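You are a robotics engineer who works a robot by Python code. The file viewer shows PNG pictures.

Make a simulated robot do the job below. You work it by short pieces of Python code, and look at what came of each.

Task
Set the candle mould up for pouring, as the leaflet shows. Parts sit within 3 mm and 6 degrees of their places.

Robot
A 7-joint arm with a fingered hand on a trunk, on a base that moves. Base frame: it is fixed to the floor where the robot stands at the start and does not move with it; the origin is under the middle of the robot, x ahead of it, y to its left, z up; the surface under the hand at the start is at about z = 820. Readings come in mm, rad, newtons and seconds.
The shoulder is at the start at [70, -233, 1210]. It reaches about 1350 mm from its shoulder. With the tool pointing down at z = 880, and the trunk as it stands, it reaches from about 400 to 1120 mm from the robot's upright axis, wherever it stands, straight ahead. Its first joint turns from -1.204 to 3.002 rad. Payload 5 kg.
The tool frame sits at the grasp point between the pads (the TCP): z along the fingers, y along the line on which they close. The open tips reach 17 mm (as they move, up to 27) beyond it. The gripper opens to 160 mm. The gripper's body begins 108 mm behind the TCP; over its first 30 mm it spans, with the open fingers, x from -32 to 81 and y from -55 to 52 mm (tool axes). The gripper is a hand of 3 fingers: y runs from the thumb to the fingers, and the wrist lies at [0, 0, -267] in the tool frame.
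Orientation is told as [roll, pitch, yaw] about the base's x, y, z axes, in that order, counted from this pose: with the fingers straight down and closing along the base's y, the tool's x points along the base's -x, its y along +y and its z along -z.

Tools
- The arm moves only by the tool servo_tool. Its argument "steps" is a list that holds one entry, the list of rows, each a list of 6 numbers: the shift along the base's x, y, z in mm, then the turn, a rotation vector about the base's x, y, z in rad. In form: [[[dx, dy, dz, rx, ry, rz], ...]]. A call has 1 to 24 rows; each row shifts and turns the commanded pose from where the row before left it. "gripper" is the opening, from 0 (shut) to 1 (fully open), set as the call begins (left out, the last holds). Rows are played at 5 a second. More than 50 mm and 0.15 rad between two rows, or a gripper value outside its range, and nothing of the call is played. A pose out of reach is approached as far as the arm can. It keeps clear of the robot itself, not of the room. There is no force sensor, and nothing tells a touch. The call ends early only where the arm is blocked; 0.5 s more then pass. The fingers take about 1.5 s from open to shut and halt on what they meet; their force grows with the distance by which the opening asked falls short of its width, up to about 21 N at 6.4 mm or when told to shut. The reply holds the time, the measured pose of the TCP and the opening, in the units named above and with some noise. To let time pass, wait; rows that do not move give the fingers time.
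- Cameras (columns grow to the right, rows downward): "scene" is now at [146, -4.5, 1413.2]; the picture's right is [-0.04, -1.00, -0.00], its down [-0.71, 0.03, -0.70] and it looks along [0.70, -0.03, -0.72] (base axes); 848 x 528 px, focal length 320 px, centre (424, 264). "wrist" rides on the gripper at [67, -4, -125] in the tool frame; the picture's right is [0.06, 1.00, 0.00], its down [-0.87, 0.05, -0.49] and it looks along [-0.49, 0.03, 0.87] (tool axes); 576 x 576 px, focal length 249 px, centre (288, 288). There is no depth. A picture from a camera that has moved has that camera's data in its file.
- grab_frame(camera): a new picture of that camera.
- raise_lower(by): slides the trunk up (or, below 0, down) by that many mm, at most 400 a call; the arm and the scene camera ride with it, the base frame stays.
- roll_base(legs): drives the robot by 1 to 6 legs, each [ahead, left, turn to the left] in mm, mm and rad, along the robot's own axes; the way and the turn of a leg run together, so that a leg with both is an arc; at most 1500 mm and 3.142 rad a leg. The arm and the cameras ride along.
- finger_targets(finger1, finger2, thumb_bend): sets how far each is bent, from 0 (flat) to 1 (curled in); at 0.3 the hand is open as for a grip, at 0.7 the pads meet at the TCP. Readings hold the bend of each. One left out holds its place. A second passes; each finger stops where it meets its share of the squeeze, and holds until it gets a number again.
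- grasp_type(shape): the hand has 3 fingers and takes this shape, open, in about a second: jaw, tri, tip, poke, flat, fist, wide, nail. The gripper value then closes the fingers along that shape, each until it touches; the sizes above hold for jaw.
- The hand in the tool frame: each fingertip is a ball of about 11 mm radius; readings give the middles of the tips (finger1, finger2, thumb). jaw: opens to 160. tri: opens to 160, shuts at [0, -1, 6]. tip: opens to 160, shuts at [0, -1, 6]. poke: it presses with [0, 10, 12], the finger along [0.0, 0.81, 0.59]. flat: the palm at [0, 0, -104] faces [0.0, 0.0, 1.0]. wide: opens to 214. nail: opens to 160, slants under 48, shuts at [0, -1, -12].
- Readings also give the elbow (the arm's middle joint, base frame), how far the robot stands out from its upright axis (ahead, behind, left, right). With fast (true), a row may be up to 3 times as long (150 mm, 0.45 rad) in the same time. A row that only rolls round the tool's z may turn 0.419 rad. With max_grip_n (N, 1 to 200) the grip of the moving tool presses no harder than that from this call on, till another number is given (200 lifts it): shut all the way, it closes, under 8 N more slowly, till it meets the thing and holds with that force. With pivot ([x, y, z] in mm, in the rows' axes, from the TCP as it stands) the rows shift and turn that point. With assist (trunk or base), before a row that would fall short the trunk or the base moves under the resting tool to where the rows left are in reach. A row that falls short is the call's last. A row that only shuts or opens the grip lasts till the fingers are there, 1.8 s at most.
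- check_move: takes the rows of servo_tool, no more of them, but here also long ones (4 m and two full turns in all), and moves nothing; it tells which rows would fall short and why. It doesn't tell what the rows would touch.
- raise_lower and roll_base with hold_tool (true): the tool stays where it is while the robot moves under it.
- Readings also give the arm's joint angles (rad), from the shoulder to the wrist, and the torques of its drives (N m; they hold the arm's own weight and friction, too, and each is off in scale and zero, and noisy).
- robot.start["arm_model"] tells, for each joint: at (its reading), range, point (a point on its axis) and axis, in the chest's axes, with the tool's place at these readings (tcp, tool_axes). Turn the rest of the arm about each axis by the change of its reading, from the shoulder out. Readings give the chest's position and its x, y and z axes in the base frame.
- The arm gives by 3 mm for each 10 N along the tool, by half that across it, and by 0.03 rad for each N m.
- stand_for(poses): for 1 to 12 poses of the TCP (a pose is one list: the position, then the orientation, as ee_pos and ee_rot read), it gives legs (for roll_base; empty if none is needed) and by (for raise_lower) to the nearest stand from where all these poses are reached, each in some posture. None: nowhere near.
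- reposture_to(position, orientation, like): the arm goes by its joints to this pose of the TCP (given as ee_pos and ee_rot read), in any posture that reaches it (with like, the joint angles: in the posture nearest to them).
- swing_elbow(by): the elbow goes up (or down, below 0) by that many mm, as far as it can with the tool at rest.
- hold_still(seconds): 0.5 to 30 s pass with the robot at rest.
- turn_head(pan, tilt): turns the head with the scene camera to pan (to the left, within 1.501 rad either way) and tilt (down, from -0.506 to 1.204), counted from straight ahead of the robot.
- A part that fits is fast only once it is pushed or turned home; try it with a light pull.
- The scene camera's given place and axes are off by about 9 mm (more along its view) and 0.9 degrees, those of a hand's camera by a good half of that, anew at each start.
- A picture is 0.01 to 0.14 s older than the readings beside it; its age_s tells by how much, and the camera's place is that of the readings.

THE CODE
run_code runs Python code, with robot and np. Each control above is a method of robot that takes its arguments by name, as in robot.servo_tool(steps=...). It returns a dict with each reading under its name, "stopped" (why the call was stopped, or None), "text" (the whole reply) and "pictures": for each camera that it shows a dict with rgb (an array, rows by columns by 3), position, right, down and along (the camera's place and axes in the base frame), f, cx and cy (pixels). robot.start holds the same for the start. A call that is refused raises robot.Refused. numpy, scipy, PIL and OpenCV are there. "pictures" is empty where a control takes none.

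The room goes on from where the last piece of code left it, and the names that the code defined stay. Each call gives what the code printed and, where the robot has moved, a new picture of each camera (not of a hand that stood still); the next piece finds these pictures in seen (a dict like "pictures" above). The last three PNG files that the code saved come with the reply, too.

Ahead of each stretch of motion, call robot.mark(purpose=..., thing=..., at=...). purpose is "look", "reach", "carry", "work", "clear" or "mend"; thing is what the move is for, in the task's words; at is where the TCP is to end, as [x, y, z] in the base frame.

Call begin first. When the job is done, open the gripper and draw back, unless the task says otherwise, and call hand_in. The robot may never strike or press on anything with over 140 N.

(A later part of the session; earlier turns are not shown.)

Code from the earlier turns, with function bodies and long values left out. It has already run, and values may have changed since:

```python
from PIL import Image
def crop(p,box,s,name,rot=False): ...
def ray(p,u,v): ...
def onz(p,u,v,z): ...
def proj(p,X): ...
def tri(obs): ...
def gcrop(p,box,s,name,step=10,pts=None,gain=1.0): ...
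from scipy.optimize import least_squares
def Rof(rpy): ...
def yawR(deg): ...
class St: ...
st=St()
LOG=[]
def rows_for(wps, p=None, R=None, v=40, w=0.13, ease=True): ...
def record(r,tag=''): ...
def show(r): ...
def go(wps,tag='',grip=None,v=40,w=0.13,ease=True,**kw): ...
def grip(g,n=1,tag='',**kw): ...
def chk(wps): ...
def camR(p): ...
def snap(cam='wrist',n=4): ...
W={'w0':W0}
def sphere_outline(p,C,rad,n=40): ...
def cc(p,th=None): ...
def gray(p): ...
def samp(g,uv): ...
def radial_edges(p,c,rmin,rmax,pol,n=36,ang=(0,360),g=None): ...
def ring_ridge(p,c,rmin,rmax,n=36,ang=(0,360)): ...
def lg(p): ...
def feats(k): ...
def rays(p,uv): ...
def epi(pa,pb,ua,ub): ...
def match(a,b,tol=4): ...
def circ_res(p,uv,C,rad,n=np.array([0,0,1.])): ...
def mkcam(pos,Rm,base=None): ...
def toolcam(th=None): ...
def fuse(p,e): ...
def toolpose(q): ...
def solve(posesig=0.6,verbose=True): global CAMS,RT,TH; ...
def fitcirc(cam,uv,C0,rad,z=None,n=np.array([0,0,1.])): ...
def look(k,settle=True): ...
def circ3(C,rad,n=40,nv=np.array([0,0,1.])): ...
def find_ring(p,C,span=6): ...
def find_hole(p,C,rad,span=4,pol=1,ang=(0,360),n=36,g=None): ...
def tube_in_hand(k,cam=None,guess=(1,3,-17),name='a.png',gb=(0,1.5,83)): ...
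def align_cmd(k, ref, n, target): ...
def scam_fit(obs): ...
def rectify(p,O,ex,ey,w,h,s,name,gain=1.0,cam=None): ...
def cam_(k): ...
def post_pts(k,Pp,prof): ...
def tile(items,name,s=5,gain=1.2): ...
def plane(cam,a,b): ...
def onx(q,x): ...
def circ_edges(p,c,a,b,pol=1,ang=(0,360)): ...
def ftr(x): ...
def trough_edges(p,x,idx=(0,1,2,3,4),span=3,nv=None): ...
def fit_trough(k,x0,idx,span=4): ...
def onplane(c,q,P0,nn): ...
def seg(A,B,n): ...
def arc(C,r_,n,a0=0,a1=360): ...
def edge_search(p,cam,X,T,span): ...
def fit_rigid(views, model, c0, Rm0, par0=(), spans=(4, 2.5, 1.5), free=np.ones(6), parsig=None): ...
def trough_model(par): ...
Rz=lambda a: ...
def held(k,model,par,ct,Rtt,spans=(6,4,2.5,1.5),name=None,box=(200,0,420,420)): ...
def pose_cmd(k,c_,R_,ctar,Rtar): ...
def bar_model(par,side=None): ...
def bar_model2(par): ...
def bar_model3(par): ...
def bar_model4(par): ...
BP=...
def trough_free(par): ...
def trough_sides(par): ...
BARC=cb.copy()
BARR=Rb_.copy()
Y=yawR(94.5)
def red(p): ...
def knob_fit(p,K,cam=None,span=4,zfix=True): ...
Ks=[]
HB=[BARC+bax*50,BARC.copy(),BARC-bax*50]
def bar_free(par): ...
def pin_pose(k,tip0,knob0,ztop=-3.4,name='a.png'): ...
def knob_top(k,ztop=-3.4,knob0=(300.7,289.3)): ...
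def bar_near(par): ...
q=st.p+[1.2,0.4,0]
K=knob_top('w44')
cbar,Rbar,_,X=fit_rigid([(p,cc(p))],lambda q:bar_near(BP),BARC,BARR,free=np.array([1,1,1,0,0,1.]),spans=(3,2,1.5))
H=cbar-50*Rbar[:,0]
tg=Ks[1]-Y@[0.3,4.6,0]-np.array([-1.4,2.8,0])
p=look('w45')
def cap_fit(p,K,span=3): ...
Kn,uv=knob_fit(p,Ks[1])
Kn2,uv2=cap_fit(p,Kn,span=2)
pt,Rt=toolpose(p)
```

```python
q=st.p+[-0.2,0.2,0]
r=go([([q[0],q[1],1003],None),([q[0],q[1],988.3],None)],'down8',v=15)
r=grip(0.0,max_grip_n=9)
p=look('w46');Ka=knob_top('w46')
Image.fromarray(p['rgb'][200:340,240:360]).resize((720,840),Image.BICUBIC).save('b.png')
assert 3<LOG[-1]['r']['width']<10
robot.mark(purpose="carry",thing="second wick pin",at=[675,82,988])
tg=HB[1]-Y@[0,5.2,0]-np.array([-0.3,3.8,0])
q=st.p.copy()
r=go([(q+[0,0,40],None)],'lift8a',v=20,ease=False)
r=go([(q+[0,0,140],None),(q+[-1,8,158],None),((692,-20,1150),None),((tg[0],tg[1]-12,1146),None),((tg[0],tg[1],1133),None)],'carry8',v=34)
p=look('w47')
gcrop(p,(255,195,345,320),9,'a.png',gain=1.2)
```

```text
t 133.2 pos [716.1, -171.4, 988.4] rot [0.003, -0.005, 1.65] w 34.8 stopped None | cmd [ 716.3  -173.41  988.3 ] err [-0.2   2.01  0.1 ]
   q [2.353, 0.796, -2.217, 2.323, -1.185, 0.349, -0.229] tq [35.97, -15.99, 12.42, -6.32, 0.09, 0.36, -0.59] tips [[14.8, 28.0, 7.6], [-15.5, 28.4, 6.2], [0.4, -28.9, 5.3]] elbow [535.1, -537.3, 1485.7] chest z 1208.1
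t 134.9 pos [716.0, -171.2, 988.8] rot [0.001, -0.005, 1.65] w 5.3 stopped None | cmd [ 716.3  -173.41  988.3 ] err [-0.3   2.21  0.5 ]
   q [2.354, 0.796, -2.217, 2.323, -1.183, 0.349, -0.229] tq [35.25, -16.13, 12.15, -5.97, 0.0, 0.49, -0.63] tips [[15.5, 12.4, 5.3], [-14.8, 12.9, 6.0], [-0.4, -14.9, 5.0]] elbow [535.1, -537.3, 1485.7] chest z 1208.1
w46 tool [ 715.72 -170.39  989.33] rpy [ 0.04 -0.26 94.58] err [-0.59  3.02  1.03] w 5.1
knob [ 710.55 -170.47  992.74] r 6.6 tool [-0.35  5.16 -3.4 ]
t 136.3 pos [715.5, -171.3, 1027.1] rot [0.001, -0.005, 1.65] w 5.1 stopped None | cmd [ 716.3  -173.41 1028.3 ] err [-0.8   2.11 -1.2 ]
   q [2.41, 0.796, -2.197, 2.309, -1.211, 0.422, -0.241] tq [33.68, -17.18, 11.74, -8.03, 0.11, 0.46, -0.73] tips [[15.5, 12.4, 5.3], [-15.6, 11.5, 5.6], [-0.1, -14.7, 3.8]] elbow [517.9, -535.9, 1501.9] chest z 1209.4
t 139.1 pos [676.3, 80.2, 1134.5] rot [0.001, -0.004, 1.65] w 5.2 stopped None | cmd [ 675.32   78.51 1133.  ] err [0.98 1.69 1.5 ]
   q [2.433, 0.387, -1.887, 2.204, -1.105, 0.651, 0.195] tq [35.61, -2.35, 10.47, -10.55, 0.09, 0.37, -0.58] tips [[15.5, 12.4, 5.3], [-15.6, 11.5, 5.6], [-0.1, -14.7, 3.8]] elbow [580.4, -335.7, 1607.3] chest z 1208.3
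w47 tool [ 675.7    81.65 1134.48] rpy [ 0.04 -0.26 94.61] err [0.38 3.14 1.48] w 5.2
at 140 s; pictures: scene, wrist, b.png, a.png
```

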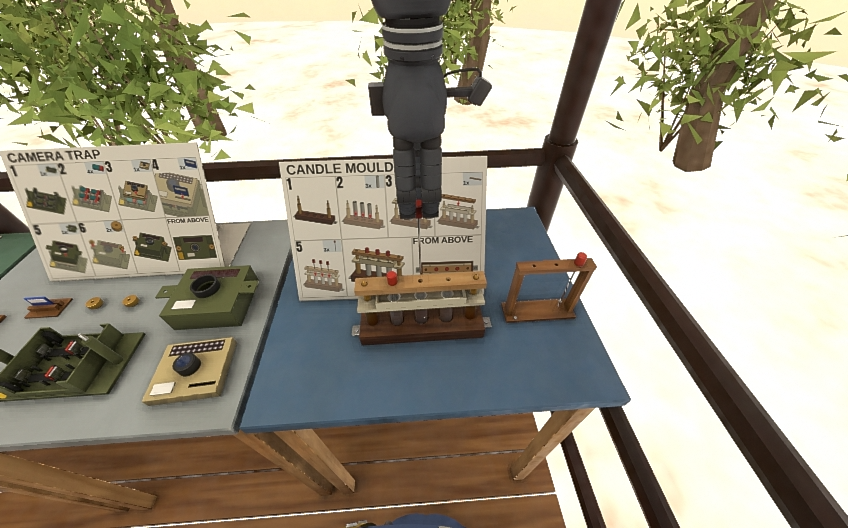

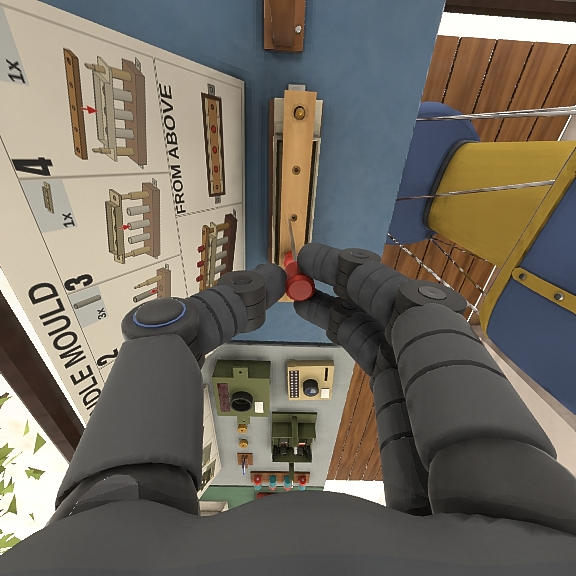

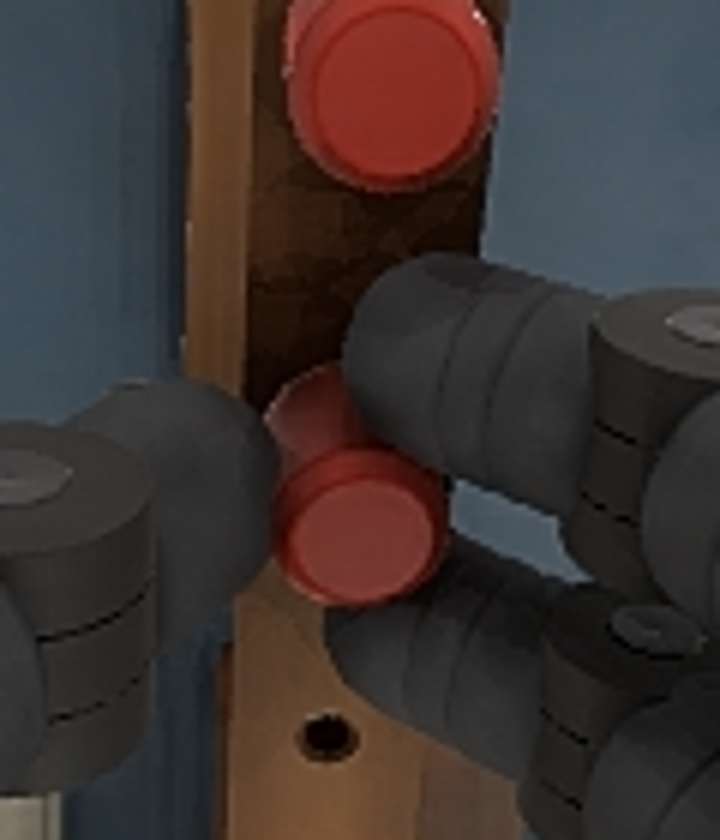

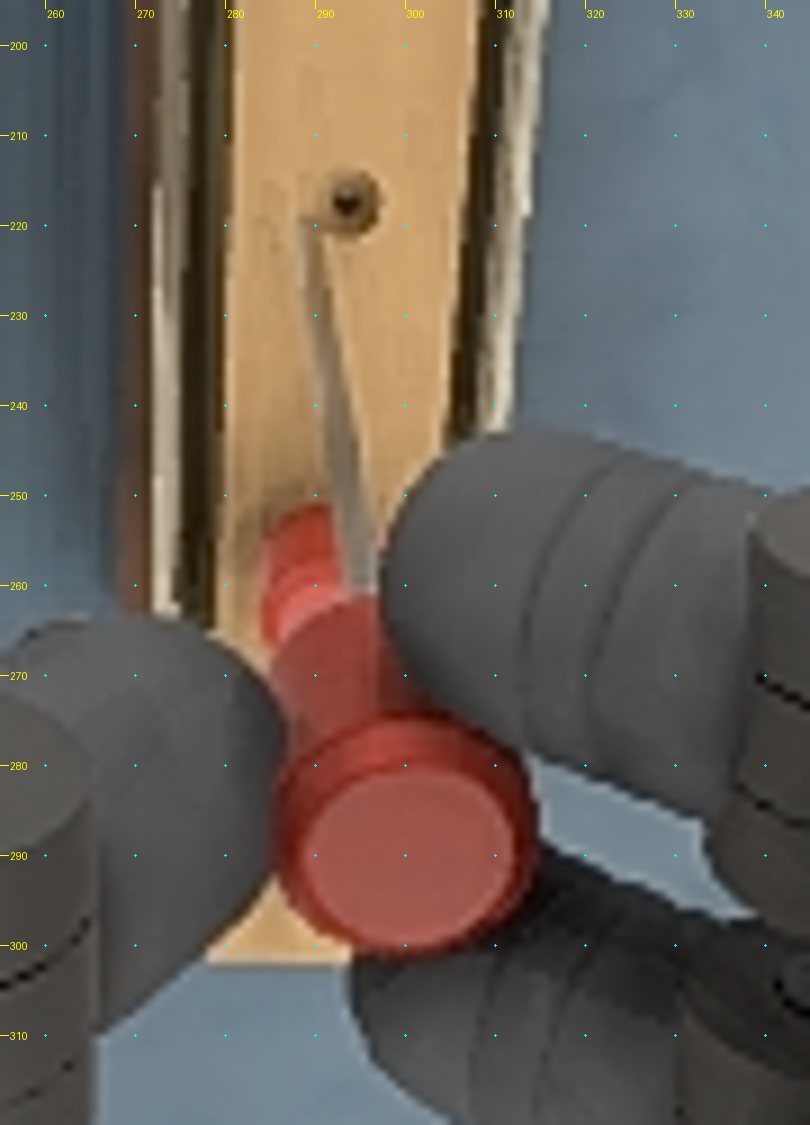

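```python
K,T,n=pin_pose('w47',(289.2,219),(300.3,289.7))
def bar_mid(par):
    L,Wd,r1,r2=par
    return [seg((-20,s_*Wd,0),(113,s_*Wd,0),40) for s_ in(1,-1)]+[seg((L,-Wd+2,0),(L,Wd-2,0),10),arc((50,0,0),r2,14)]
cbar,Rbar,_,X=fit_rigid([(p,cc(p))],lambda q:bar_mid(BP),BARC,BARR,free=np.array([1,1,0,0,0,1.]),spans=(3,2,1.5))
H=cbar;print('hole',H,onz(cc(p),293.6,217.6,969.7),'need',H-T)
assert np.linalg.norm((H-T)[:2])<9 and n[2]>0.997
pt0,Rt0=toolpose(p);Tt=Rt0.T@(T-pt0);Kt=Rt0.T@(K-pt0)
pc,Rc=align_cmd('w47',T,n,[H[0]+0.3,H[1]-0.2,972.5])
r=go([(pc,Rc)],'pin2a',v=8)
p=look('w48')
gcrop(p,(270,200,320,250),16,'b.png',step=5,gain=1.2)
pt,Rt=toolpose(p);T2=pt+Rt@Tt
cbar,Rbar,_,X=fit_rigid([(p,cc(p))],lambda q:bar_mid(BP),BARC,BARR,free=np.array([1,1,0,0,0,1.]),spans=(3,2,1.5))
H=cbar;print('hole',H,'tip',T2,'knob',pt+Rt@Kt,'need',H-T2)
```

```text
knob [ 670.54   81.68 1137.88] r 6.61 tip [674.71  82.08 980.94] n [-2.65 -0.26 99.96] tool [-0.46  5.14 -3.4 ] [  0.18   0.86 153.54] px [289.5 219.8]
c [669.76  81.68 969.74] rpy [ -0.5   -0.01 -85.32] par [] res 0.104 n 110
hole [669.76  81.68 969.74] [669.76  81.82 969.7 ] need [ -4.94  -0.41 -11.2 ]
t 140.4 pos [674.9, 80.3, 1125.0] rot [0.02, -0.004, 1.651] w 5.2 stopped None | cmd [ 674.75   78.31 1124.48] err [0.15 1.99 0.52]
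   q [2.416, 0.387, -1.888, 2.203, -1.1, 0.651, 0.195] tq [36.3, -2.02, 11.32, -10.94, -0.03, 0.31, -0.62] tips [[15.5, 12.4, 5.3], [-15.6, 11.5, 5.6], [-0.1, -14.7, 3.8]] elbow [582.9, -337.5, 1599.4] chest z 1208.3
w48 tool [ 674.91   81.8  1125.05] rpy [ 1.05 -0.34 94.64] err [0.17 3.49 0.57] w 5.2
c [669.81  81.59 969.74] rpy [ -0.5   -0.01 -85.33] par [] res 0.104 n 110
hole [669.81  81.59 969.74] tip [671.2   82.22 971.55] knob [ 669.82   81.82 1128.54] need [-1.4  -0.63 -1.81]
at 141 s; pictures: scene, wrist, a.png, b.png
```

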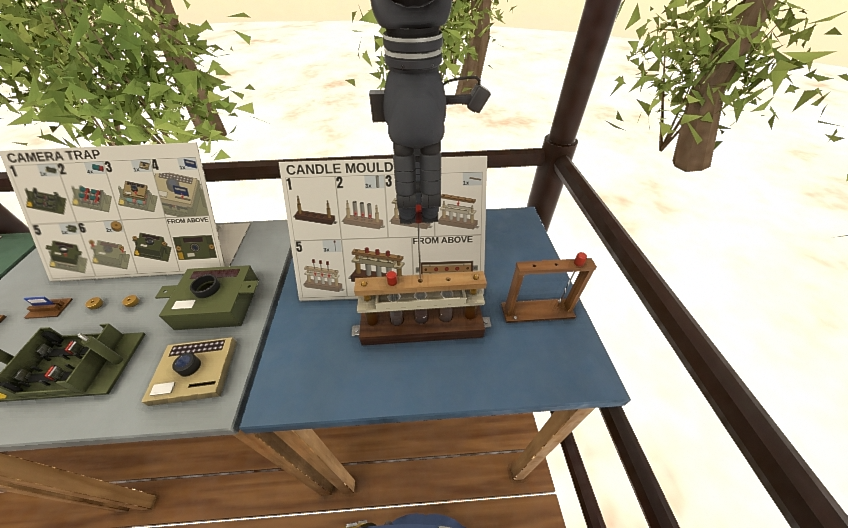

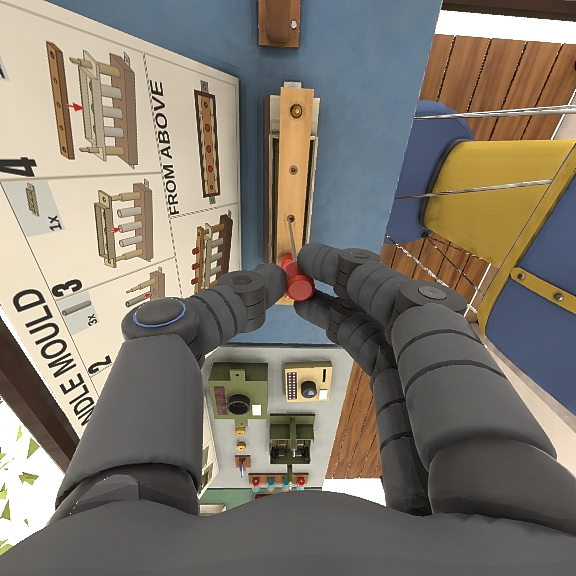

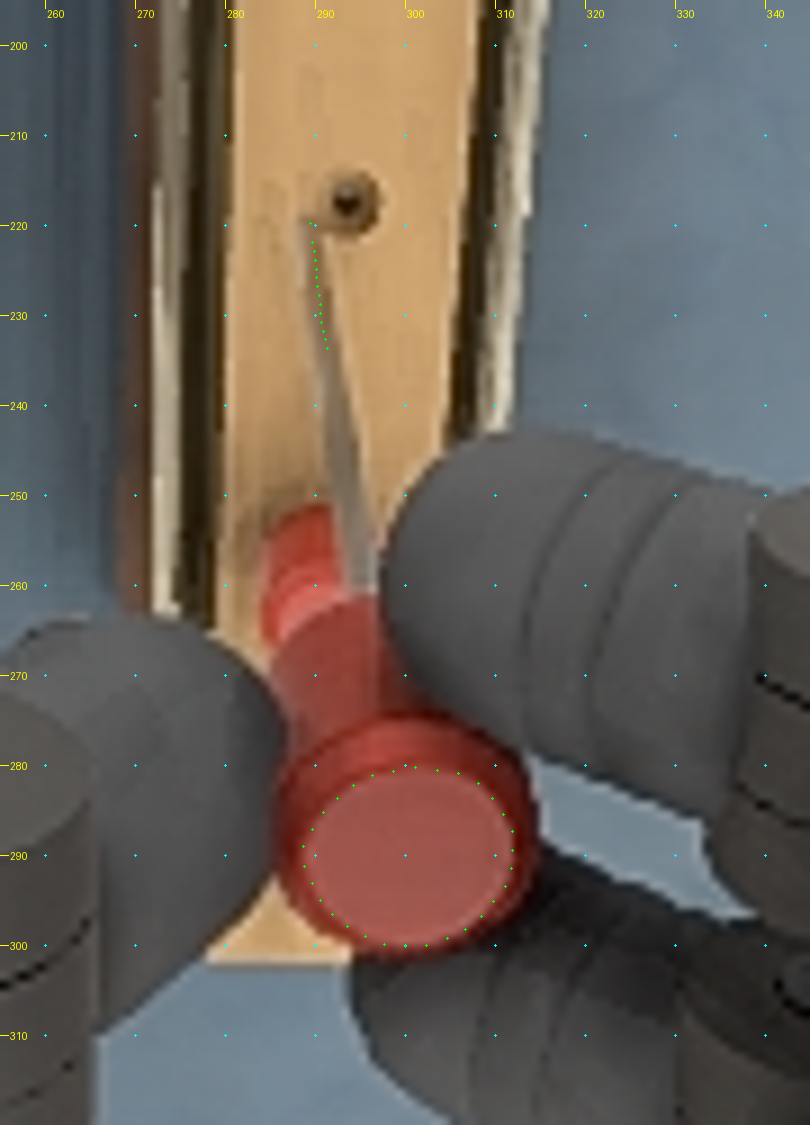

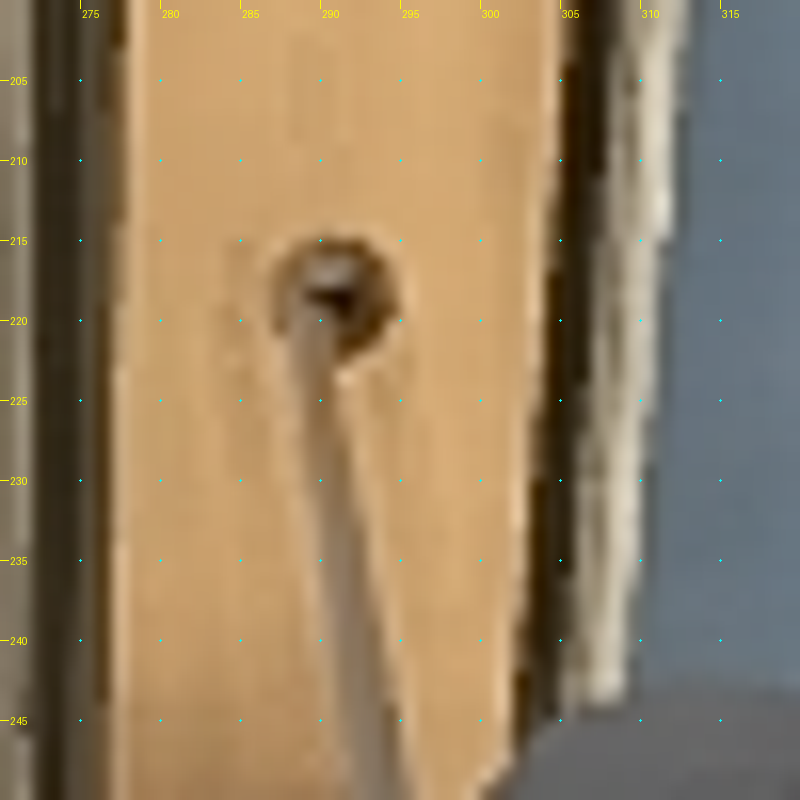

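```python
Kw=pt+Rt@Kt;n2=(Kw-(T2+[0.2,0,0]))/157
pc,Rc=align_cmd('w48',Kw,n2,[H[0],H[1],Kw[2]-0.5])
r=go([(pc,Rc),(pc+[0,0,-20],None)],'pin2b',v=6,w=0.01,ease=False)
p=look('w49');K=knob_top('w49')
gcrop(p,(270,200,320,300),9,'b.png',step=5,gain=1.2)
```

```text
t 142.1 pos [674.8, 79.9, 1105.2] rot [0.028, 0.002, 1.651] w 5.2 stopped None | cmd [ 674.7    78.06 1103.93] err [0.1  1.84 1.27]
   q [2.388, 0.38, -1.899, 2.213, -1.096, 0.623, 0.201] tq [37.6, -2.15, 11.36, -10.44, 0.13, 0.47, -0.58] tips [[15.5, 12.4, 5.3], [-15.6, 11.5, 5.6], [-0.1, -14.7, 3.8]] elbow [598.1, -332.8, 1589.6] chest z 1208.3
w49 tool [ 674.81   80.35 1105.84] rpy [ 1.53  0.03 94.66] err [0.1  2.29 1.91] w 5.2
knob [ 669.73   80.28 1109.37] r 6.64 tool [-0.34  5.16 -3.4 ]
at 143 s; pictures: scene, wrist, b.png
```

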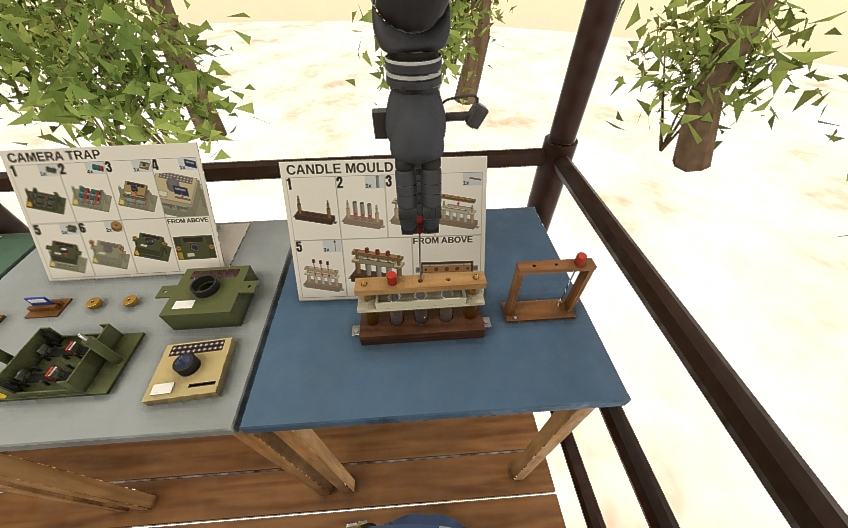

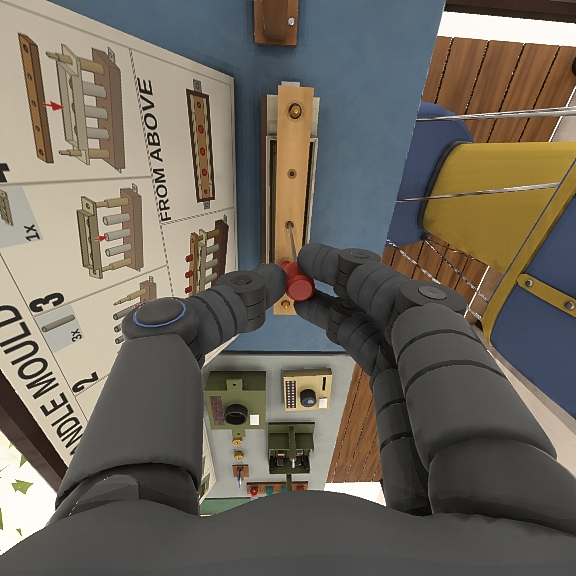

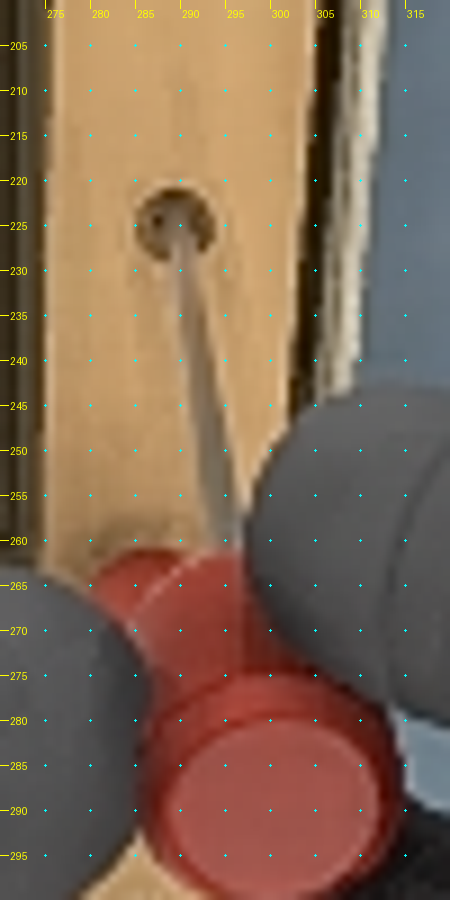

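```python
q=st.p.copy()
r=go([(q+[1.0,0.8,-95],None)],'pin2c',v=20)
p=look('w50');K=knob_top('w50')
def bar_near2(par):
    L,Wd,r1,r2=par
    return [seg((28,s_*Wd,0),(105,s_*Wd,0),30) for s_ in(1,-1)]+[arc((50,0,0),r2,14)]
cbar,Rbar,_,X=fit_rigid([(p,cc(p))],lambda q:bar_near2(BP),BARC,BARR,free=np.array([1,1,0,0,0,1.]),spans=(3,2,1.5))
d=cbar-K;print('hole-knob',d)
assert np.linalg.norm(d[:2])<3
q=st.p+[d[0],d[1],0]
r=go([(q+[0,0,-5],None),(q+[0,0,d[2]+21.2],None)],'pin2d',v=6)
p=look('w51');K=knob_top('w51')
cbar,Rbar,_,X=fit_rigid([(p,cc(p))],lambda q:bar_near2(BP),BARC,BARR,free=np.array([1,1,1,0,0,1.]),spans=(3,2,1.5))
print('knob-hole',K-cbar)
gcrop(p,(255,195,345,350),7,'a.png',gain=1.3)
```

```text
t 144.2 pos [675.0, 81.8, 1010.3] rot [0.031, 0.002, 1.651] w 5.2 stopped None | cmd [ 675.7    78.86 1008.93] err [-0.7   2.94  1.37]
   q [2.258, 0.344, -1.962, 2.26, -1.049, 0.44, 0.248] tq [40.42, -0.85, 11.62, -7.22, 0.27, 0.43, -0.61] tips [[15.5, 12.4, 5.3], [-15.6, 11.5, 5.6], [-0.1, -14.7, 3.8]] elbow [648.6, -312.1, 1542.8] chest z 1210.1
w50 tool [ 674.69   82.72 1010.29] rpy [ 1.69  0.02 94.69] err [-1.02  3.86  1.36] w 5.2
knob [ 669.58   82.7  1013.84] r 6.62 tool [-0.4   5.19 -3.4 ]
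c [670.03  81.52 969.74] rpy [ -0.5   -0.01 -85.3 ] par [] res 0.101 n 80
hole-knob [  0.44  -1.18 -44.1 ]
t 146.0 pos [676.3, 81.6, 985.6] rot [0.029, 0.001, 1.652] w 5.7 stopped None | cmd [676.15  77.68 986.03] err [ 0.15  3.92 -0.43]
   q [2.231, 0.337, -1.983, 2.265, -1.037, 0.396, 0.25] tq [39.25, -1.85, 10.62, -6.92, 0.1, 0.55, -0.66] tips [[15.5, 12.4, 5.3], [-15.6, 11.5, 5.6], [-0.1, -14.7, 3.8]] elbow [657.8, -309.8, 1534.0] chest z 1209.7
w51 tool [675.85  82.08 986.55] rpy [ 1.69  0.01 94.73] err [-0.29  4.4   0.52] w 5.7
knob [670.7   82.16 990.1 ] r 6.64 tool [-0.51  5.23 -3.4 ]
c [670.59  81.9  969.01] rpy [ -0.5   -0.01 -85.26] par [] res 0.111 n 80
knob-hole [ 0.11  0.26 21.09]
at 146 s; pictures: scene, wrist, a.png
```

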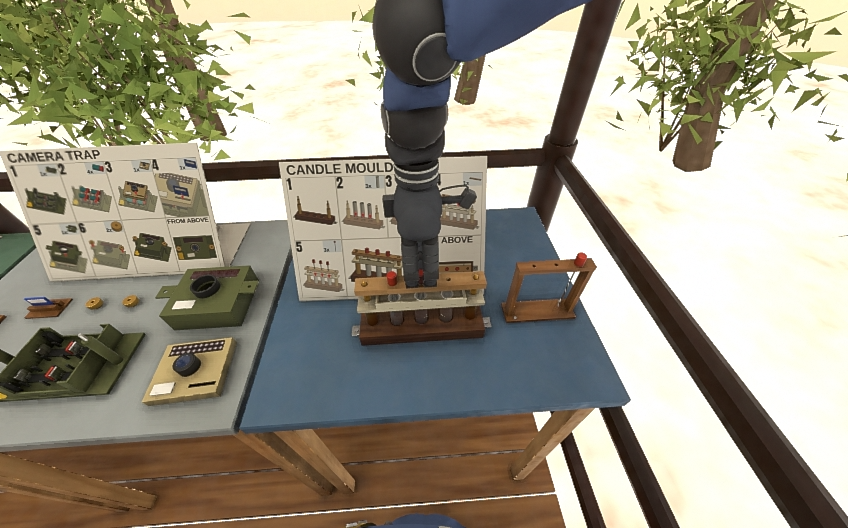

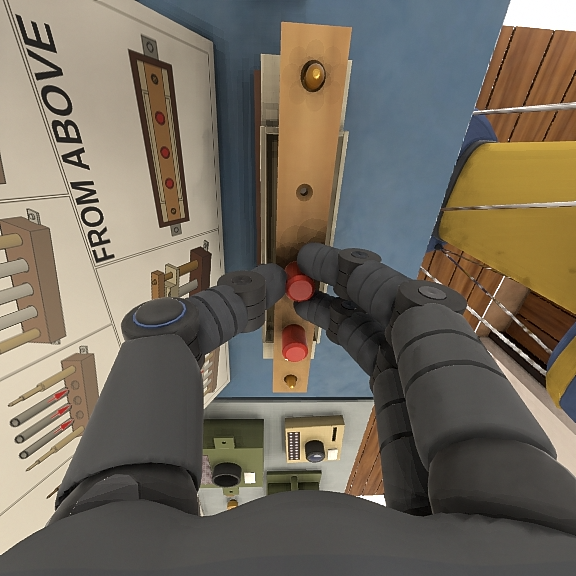

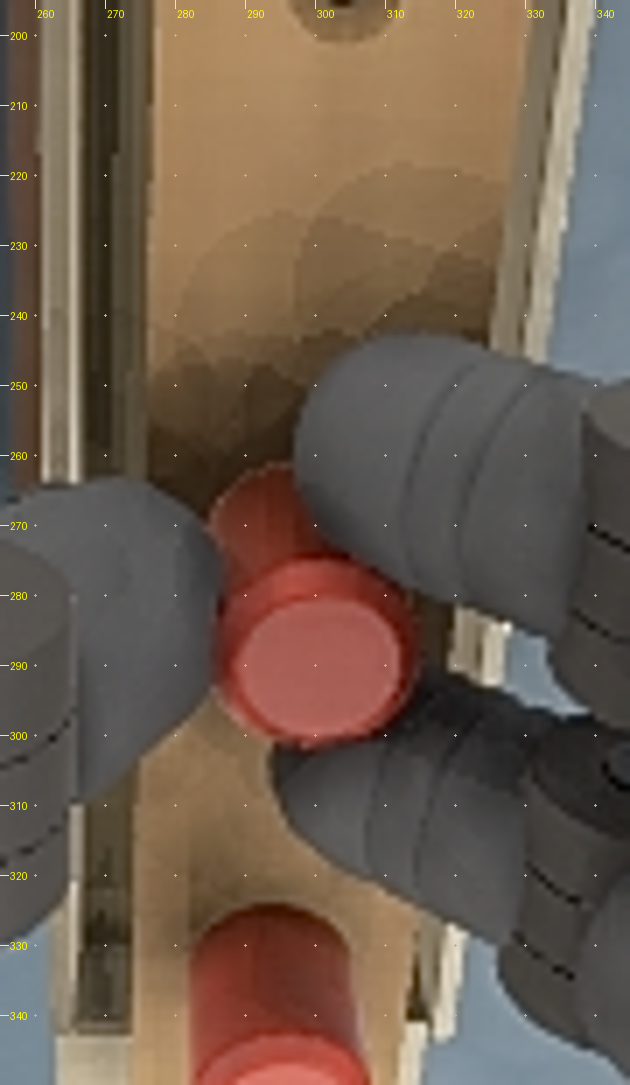

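```python
robot.mark(purpose="clear",thing="second wick pin",at=[676,80,1020])
r=grip(0.22,n=1)
robot.mark(purpose="reach",thing="third wick pin",at=[718,-212,988.5])
tg=np.array([713.8,-211.8,992.2])-Y@[0.0,4.7,0]-np.array([-0.8,3.6,0])
r=go([(st.p+[0,0,30],None),((680,60,1028),Y),((708,-150,1030),Y),((tg[0],tg[1],1018),Y)],'in9',v=42)
p=look('w52')
Kn,uv=knob_fit(p,[713.8,-211.8,992.2]);Kn2,uv2=cap_fit(p,Kn,span=2);pt,Rt=toolpose(p);print(Kn,Kn2,Rt.T@(Kn-pt),Rt.T@(Kn2-pt))
gcrop(p,(260,220,340,300),8,'a.png',pts=np.r_[uv,uv2])
```

```text
t 147.9 pos [676.0, 80.9, 985.7] rot [0.029, 0.001, 1.652] w 37.4 stopped None | cmd [676.15  77.68 986.03] err [-0.15  3.22 -0.33]
   q [2.231, 0.337, -1.984, 2.267, -1.037, 0.394, 0.25] tq [41.2, -1.85, 11.4, -7.02, 0.11, 0.33, -0.67] tips [[15.4, 28.1, 6.2], [-15.1, 28.9, 5.7], [0.1, -29.8, 4.7]] elbow [661.9, -310.6, 1530.5] chest z 1209.6
t 150.1 pos [719.4, -210.3, 1018.6] rot [-0.002, -0.003, 1.653] w 37.3 stopped None | cmd [ 719.29 -215.03 1018.  ] err [0.11 4.73 0.6 ]
   q [2.426, 0.866, -2.243, 2.3, -1.244, 0.398, -0.333] tq [31.89, -19.69, 11.89, -6.94, 0.01, 0.43, -0.61] tips [[15.4, 28.1, 6.2], [-15.1, 28.9, 5.7], [0.1, -29.8, 4.7]] elbow [496.3, -563.7, 1484.8] chest z 1209.2
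w52 tool [ 718.82 -212.49 1017.41] rpy [-0.13 -0.05 94.72] err [-0.46  2.54 -0.59] w 37.3
[ 714.04 -213.84  992.2 ] [ 713.86 -213.54  992.2 ] [ 0.97  4.94 25.2 ] [ 0.65  5.09 25.2 ]
at 151 s; pictures: scene, wrist, a.png
```

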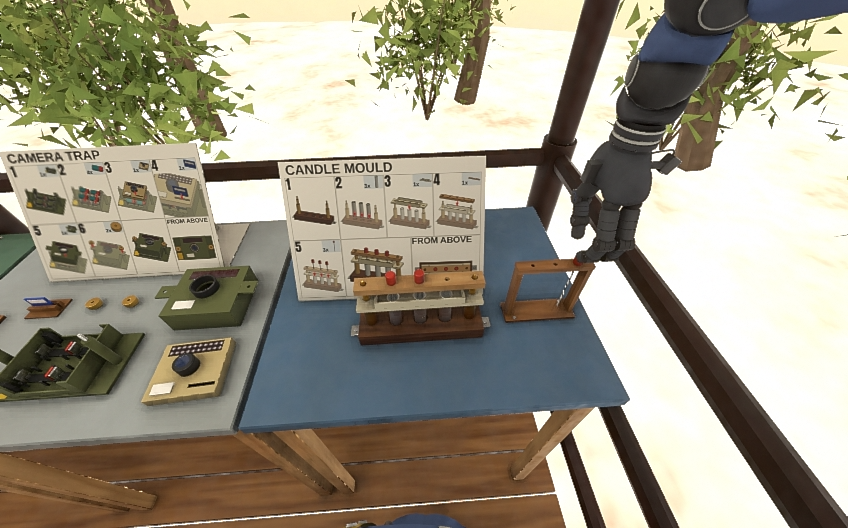

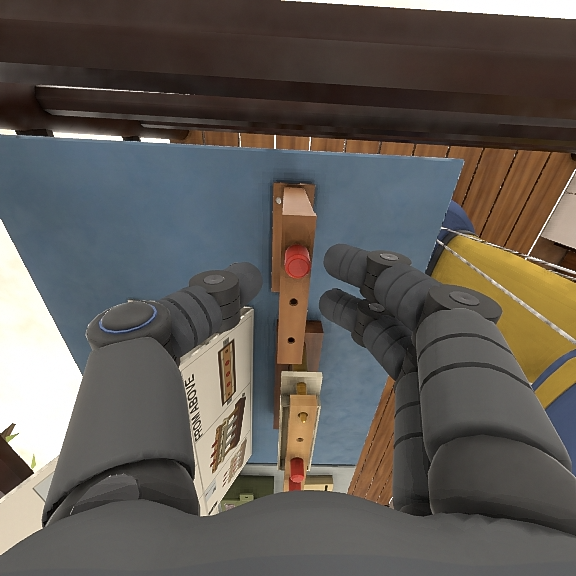

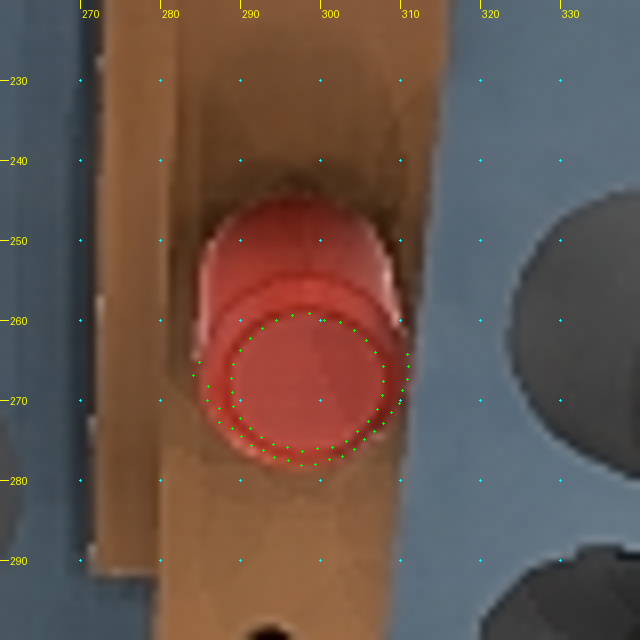

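```python
q=st.p+[-0.2,-0.2,0]
r=go([([q[0],q[1],1003],None),([q[0],q[1],988.6],None)],'down9',v=15)
r=grip(0.0,max_grip_n=9)
p=look('w53');Ka=knob_top('w53')
Image.fromarray(p['rgb'][200:340,240:360]).resize((720,840),Image.BICUBIC).save('b.png')
assert 3<LOG[-1]['r']['width']<10
robot.mark(purpose="carry",thing="third wick pin",at=[679,32,988])
Rpin=W['w50']['e']['cmd'][1]
tg=HB[2]-Y@[-0.3,5.2,0]-np.array([0.3,3.2,0])
q=st.p.copy()
r=go([(q+[0,0,40],None)],'lift9a',v=20,ease=False)
r=go([(q+[0,0,140],None),(q+[-1,8,158],None),((697,-70,1152),Rpin),((tg[0]+1,tg[1]-10,1147),None),((tg[0],tg[1],1132),None)],'carry9',v=34)
p=look('w54')
gcrop(p,(255,195,345,320),9,'a.png',gain=1.2)
```

```text
t 151.5 pos [718.8, -211.8, 989.2] rot [-0.002, -0.001, 1.652] w 37.3 stopped None | cmd [ 719.09 -215.23  988.6 ] err [-0.29  3.43  0.6 ]
   q [2.382, 0.864, -2.26, 2.313, -1.218, 0.34, -0.321] tq [34.1, -18.62, 12.29, -6.6, -0.04, 0.31, -0.64] tips [[15.4, 28.1, 6.2], [-15.1, 28.9, 5.7], [0.1, -29.8, 4.7]] elbow [507.2, -564.3, 1474.4] chest z 1209.5
t 153.2 pos [719.0, -211.9, 989.3] rot [-0.002, -0.001, 1.652] w 5.7 stopped None | cmd [ 719.09 -215.23  988.6 ] err [-0.09  3.33  0.7 ]
   q [2.384, 0.866, -2.26, 2.313, -1.218, 0.34, -0.321] tq [33.2, -19.04, 12.39, -6.36, 0.01, 0.38, -0.71] tips [[15.3, 14.3, 5.5], [-14.9, 13.6, 6.4], [-0.4, -13.9, 5.1]] elbow [505.7, -560.6, 1474.2] chest z 1209.4
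w53 tool [ 718.41 -211.6   989.82] rpy [-0.14 -0.09 94.75] err [-0.67  3.63  1.22] w 6.2
knob [ 712.4  -211.92  993.21] r 6.58 tool [-0.18  6.02 -3.4 ]
t 154.6 pos [716.6, -212.0, 1029.5] rot [-0.003, -0.003, 1.652] w 6.1 stopped None | cmd [ 719.09 -215.23 1028.6 ] err [-2.49  3.23  0.9 ]
   q [2.443, 0.866, -2.238, 2.302, -1.253, 0.415, -0.333] tq [33.11, -20.6, 11.93, -7.38, 0.07, 0.54, -0.66] tips [[15.3, 14.3, 5.5], [-14.9, 13.6, 6.4], [-0.9, -13.0, 4.1]] elbow [486.8, -564.6, 1494.1] chest z 1209.3
t 157.4 pos [678.9, 30.6, 1132.1] rot [0.036, -0.002, 1.652] w 6.0 stopped None | cmd [ 678.88   28.99 1132.  ] err [0.02 1.61 0.1 ]
   q [2.438, 0.471, -1.923, 2.225, -1.138, 0.677, 0.11] tq [35.68, -5.94, 10.93, -10.47, 0.18, 0.43, -0.63] tips [[15.3, 14.3, 5.5], [-14.9, 13.6, 6.4], [-0.9, -13.0, 4.1]] elbow [565.4, -381.1, 1594.9] chest z 1209.5
w54 tool [ 679.36   32.2  1132.26] rpy [ 2.06 -0.22 94.67] err [0.48 3.22 0.26] w 6.0
at 158 s; pictures: scene, wrist, b.png, a.png
```

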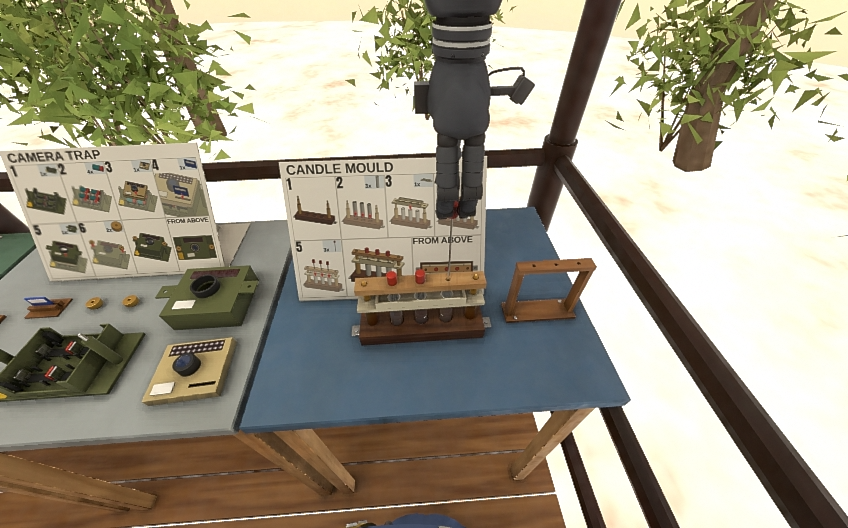

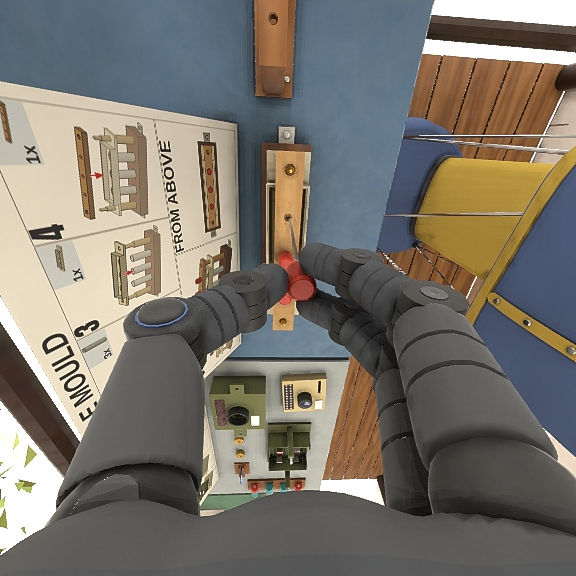

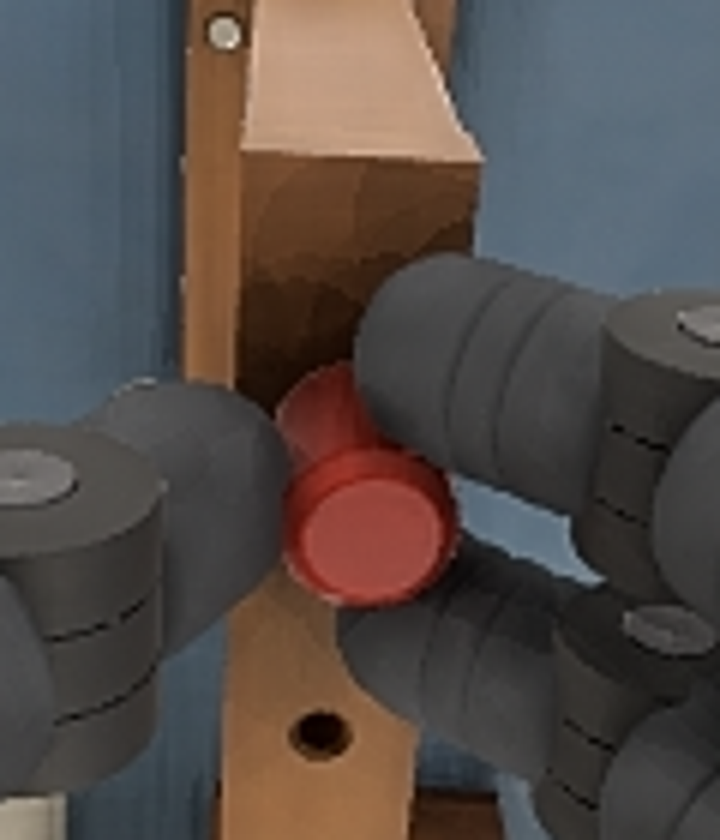

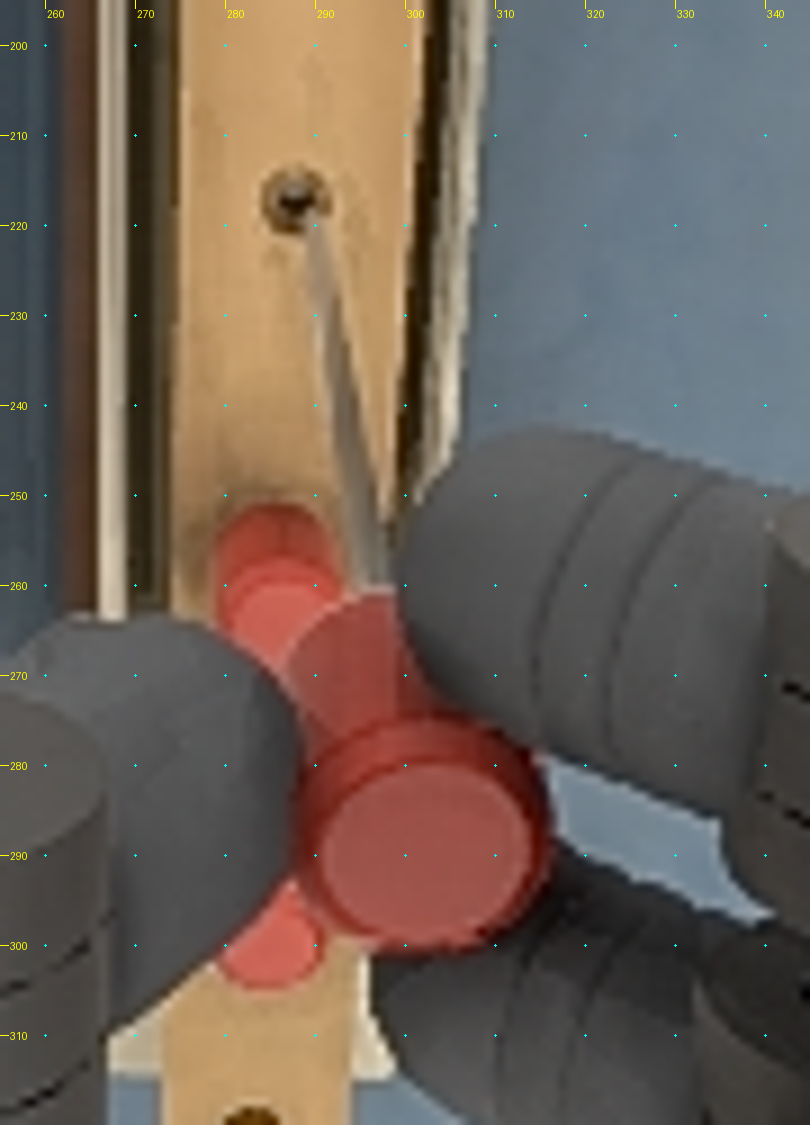

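```python
K=knob_top('w54',knob0=(302.3,289.5));cam=cc(p);g=p['rgb'][...,0].astype(float);cs=[]
for v in np.arange(224,242,1.):
    u0=289.6+(v-219.8)*0.17;us=np.arange(-3.5,3.51,0.1);val=samp(g,np.stack([u0+us,v+0*us],1));w=np.clip(np.median(np.r_[val[:6],val[-6:]])-val-8,0,None);cs.append([u0+(w@us)/w.sum(),v])
cs=np.array(cs);co=np.polyfit(cs[:,1],cs[:,0],1);tp=np.array([np.polyval(co,219.8),219.8]);print(tp)
d=ray(cam,*tp);o=cam['position']-K;T=cam['position']+(-(o@d)+np.sqrt((o@d)**2-(o@o-157**2)))*d;n=(K-T)/157
def bar_right(par):
    L,Wd,r1,r2=par
    return [seg((15,s_*Wd,0),(113,s_*Wd,0),40) for s_ in(1,-1)]+[seg((L,-Wd+2,0),(L,Wd-2,0),10),arc((50,0,0),r2,12,-110,110)]
cbar,Rbar,_,X=fit_rigid([(p,cam)],lambda q:bar_right(BP),BARC,BARR,free=np.array([1,1,0,0,0,1.]),spans=(3,2,1.5))
H=cbar+50*Rbar[:,0];print('hole',H,onz(cam,287.9,217.3,969.7),'tip',T,'n',n*100,'need',H-T)
assert np.linalg.norm((H-T)[:2])<5
pt0,Rt0=toolpose(p);Tt=Rt0.T@(T-pt0);Kt=Rt0.T@(K-pt0)
r=go([(st.p+[(H-T)[0],(H-T)[1],972.3-T[2]],None)],'pin3a',v=8)
p=look('w55')
gcrop(p,(270,200,320,250),16,'b.png',step=5,gain=1.2)
pt,Rt=toolpose(p);T2=pt+Rt@Tt
cbar,Rbar,_,X=fit_rigid([(p,cc(p))],lambda q:bar_right(BP),BARC,BARR,free=np.array([1,1,0,0,0,1.]),spans=(3,2,1.5))
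H=cbar+50*Rbar[:,0];print('hole',H,'tip',T2,'knob',pt+Rt@Kt,'need',H-T2)
```

```text
knob [ 673.32   31.89 1135.87] r 6.61 tool [-0.19  6.18 -3.39]
[289.79 219.8 ]
c [670.26  81.59 969.74] rpy [ -0.5   -0.01 -85.25] par [] res 0.105 n 108
hole [674.4   31.76 969.75] [674.41  31.74 969.7 ] tip [672.63  32.04 978.87] n [  0.43  -0.1  100.  ] need [ 1.77 -0.28 -9.12]
t 158.4 pos [681.6, 30.3, 1127.2] rot [0.036, -0.003, 1.652] w 6.0 stopped None | cmd [ 680.64   28.7  1125.43] err [0.96 1.6  1.77]
   q [2.429, 0.471, -1.927, 2.227, -1.134, 0.665, 0.11] tq [36.88, -4.95, 11.24, -10.36, 0.14, 0.41, -0.64] tips [[15.3, 14.3, 5.5], [-14.9, 13.6, 6.4], [-0.9, -13.0, 4.1]] elbow [569.0, -379.2, 1594.8] chest z 1209.5
w55 tool [ 680.94   32.14 1126.83] rpy [ 2.   -0.21 94.68] err [0.29 3.43 1.41] w 6.0
c [670.91  81.79 969.74] rpy [ -0.5   -0.01 -85.3 ] par [] res 0.15 n 108
hole [675.    31.95 969.75] tip [674.37  31.95 973.44] knob [ 674.89   31.82 1130.44] need [ 0.63  0.   -3.69]
at 159 s; pictures: scene, wrist, b.png
```

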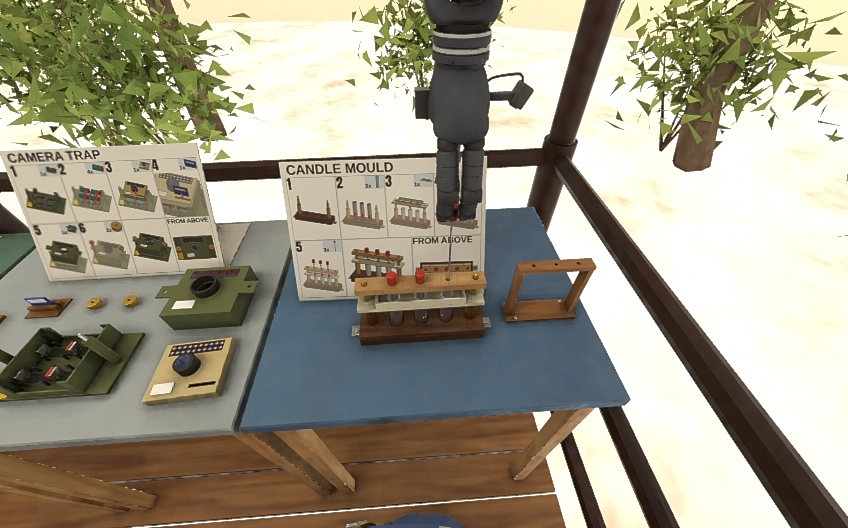

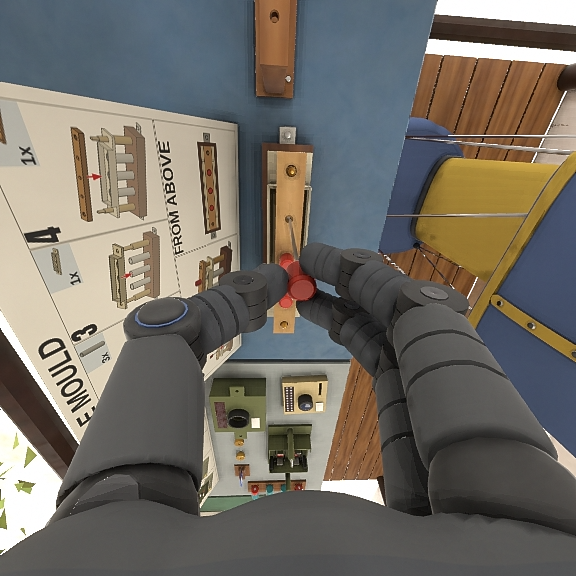

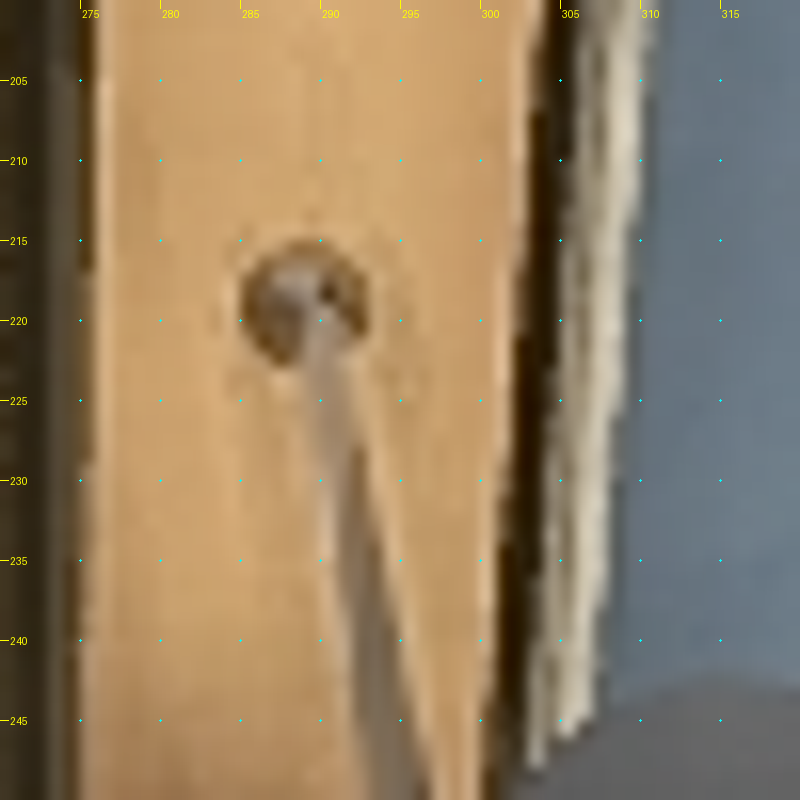

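```python
q=st.p+[0.5,0,0]
r=go([(q+[0,0,-22],None)],'pin3b',v=7,ease=False)
p=look('w56',settle=False);K=knob_top('w56',knob0=(302.3,289.5))
pt,Rt=toolpose(p);dk=Rt.T@(K-pt)-Kt;print('slip',dk)
gcrop(p,(270,200,320,300),9,'b.png',step=5,gain=1.2)
assert np.linalg.norm(dk)<0.6 and LOG[-1]['p'][2]-st.p[2]<4.5
r=go([(q+[0.6,0,-117],None)],'pin3c',v=20)
p=look('w57');K=knob_top('w57',knob0=(302.3,289.5))
def bar_near3(par):
    L,Wd,r1,r2=par
    return [seg((72,s_*Wd,0),(114,s_*Wd,0),30) for s_ in(1,-1)]+[seg((L,-Wd+2,0),(L,Wd-2,0),14)]+[seg((-110,s_*Wd,0),(-75,s_*Wd,0),10) for s_ in(1,-1)]
cbar,Rbar,_,X=fit_rigid([(p,cc(p))],lambda q:bar_near3(BP),BARC,BARR,free=np.array([1,1,0,0,0,1.]),spans=(3,2,1.5))
d=cbar+50*Rbar[:,0]-K;print('hole-knob',d)
assert np.linalg.norm(d[:2])<3
q=st.p+[d[0],d[1],0]
r=go([(q+[0,0,-5],None),(q+[0,0,d[2]+21.0],None)],'pin3d',v=6)
p=look('w58');K=knob_top('w58',knob0=(302.3,289.5))
cbar,Rbar,_,X=fit_rigid([(p,cc(p))],lambda q:bar_near3(BP),BARC,BARR,free=np.array([1,1,1,0,0,1.]),spans=(3,2,1.5))
print('knob-hole',K-cbar-50*Rbar[:,0])
gcrop(p,(245,130,355,440),4,'a.png',gain=1.3,pts=proj(cc(p),X))
```

```text
t 160.3 pos [680.4, 29.7, 1104.5] rot [0.034, -0.004, 1.651] w 6.0 stopped None | cmd [ 681.14   28.7  1103.43] err [-0.74  1.    1.07]
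   q [2.407, 0.466, -1.946, 2.246, -1.112, 0.625, 0.127] tq [35.75, -4.36, 10.52, -10.63, 0.09, 0.43, -0.64] tips [[15.3, 14.3, 5.5], [-14.9, 13.6, 6.4], [-0.9, -13.0, 4.1]] elbow [576.4, -380.0, 1583.8] chest z 1209.9
w56 tool [ 680.5    30.39 1104.66] rpy [ 2.01 -0.29 94.65] err [-0.65  1.69  1.23] w 6.0
knob [ 674.44   30.04 1108.27] r 6.62 tool [-0.16  6.18 -3.39]
slip [0.03 0.01 0.  ]
t 161.9 pos [681.8, 29.9, 1008.6] rot [0.037, -0.003, 1.65] w 5.7 stopped None | cmd [ 681.74   28.7  1008.43] err [0.06 1.2  0.17]
   q [2.272, 0.44, -2.002, 2.293, -1.068, 0.435, 0.169] tq [39.86, -3.68, 11.36, -7.48, 0.1, 0.35, -0.59] tips [[15.3, 14.3, 5.5], [-14.9, 13.6, 6.4], [-0.9, -13.0, 4.1]] elbow [630.4, -364.4, 1536.7] chest z 1211.6
w57 tool [ 681.97   31.09 1009.2 ] rpy [ 2.09 -0.21 94.66] err [0.23 2.38 0.78] w 5.7
knob [ 675.98   30.76 1012.82] r 6.63 tool [-0.18  6.13 -3.4 ]
c [671.17  79.92 969.74] rpy [ -0.5   -0.01 -85.22] par [] res 0.147 n 100
hole-knob [ -0.64  -0.67 -43.07]
t 163.8 pos [680.1, 30.9, 986.6] rot [0.037, -0.003, 1.65] w 5.7 stopped None | cmd [681.1   28.04 986.36] err [-1.    2.86  0.24]
   q [2.246, 0.429, -2.021, 2.302, -1.052, 0.391, 0.18] tq [39.26, -3.53, 10.96, -6.86, 0.22, 0.5, -0.56] tips [[15.3, 14.3, 5.5], [-14.9, 13.6, 6.4], [-0.9, -13.0, 4.1]] elbow [638.7, -359.6, 1526.8] chest z 1212.0
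w58 tool [679.65  31.96 987.39] rpy [ 2.03 -0.21 94.61] err [-1.44  3.92  1.03] w 5.8
knob [673.58  31.69 991.  ] r 6.62 tool [-0.23  6.2  -3.39]
c [670.5   80.4  969.72] rpy [ -0.5   -0.01 -85.31] par [] res 0.143 n 100
knob-hole [-1.01  1.12 21.28]
at 164 s; pictures: scene, wrist, b.png, a.png
```

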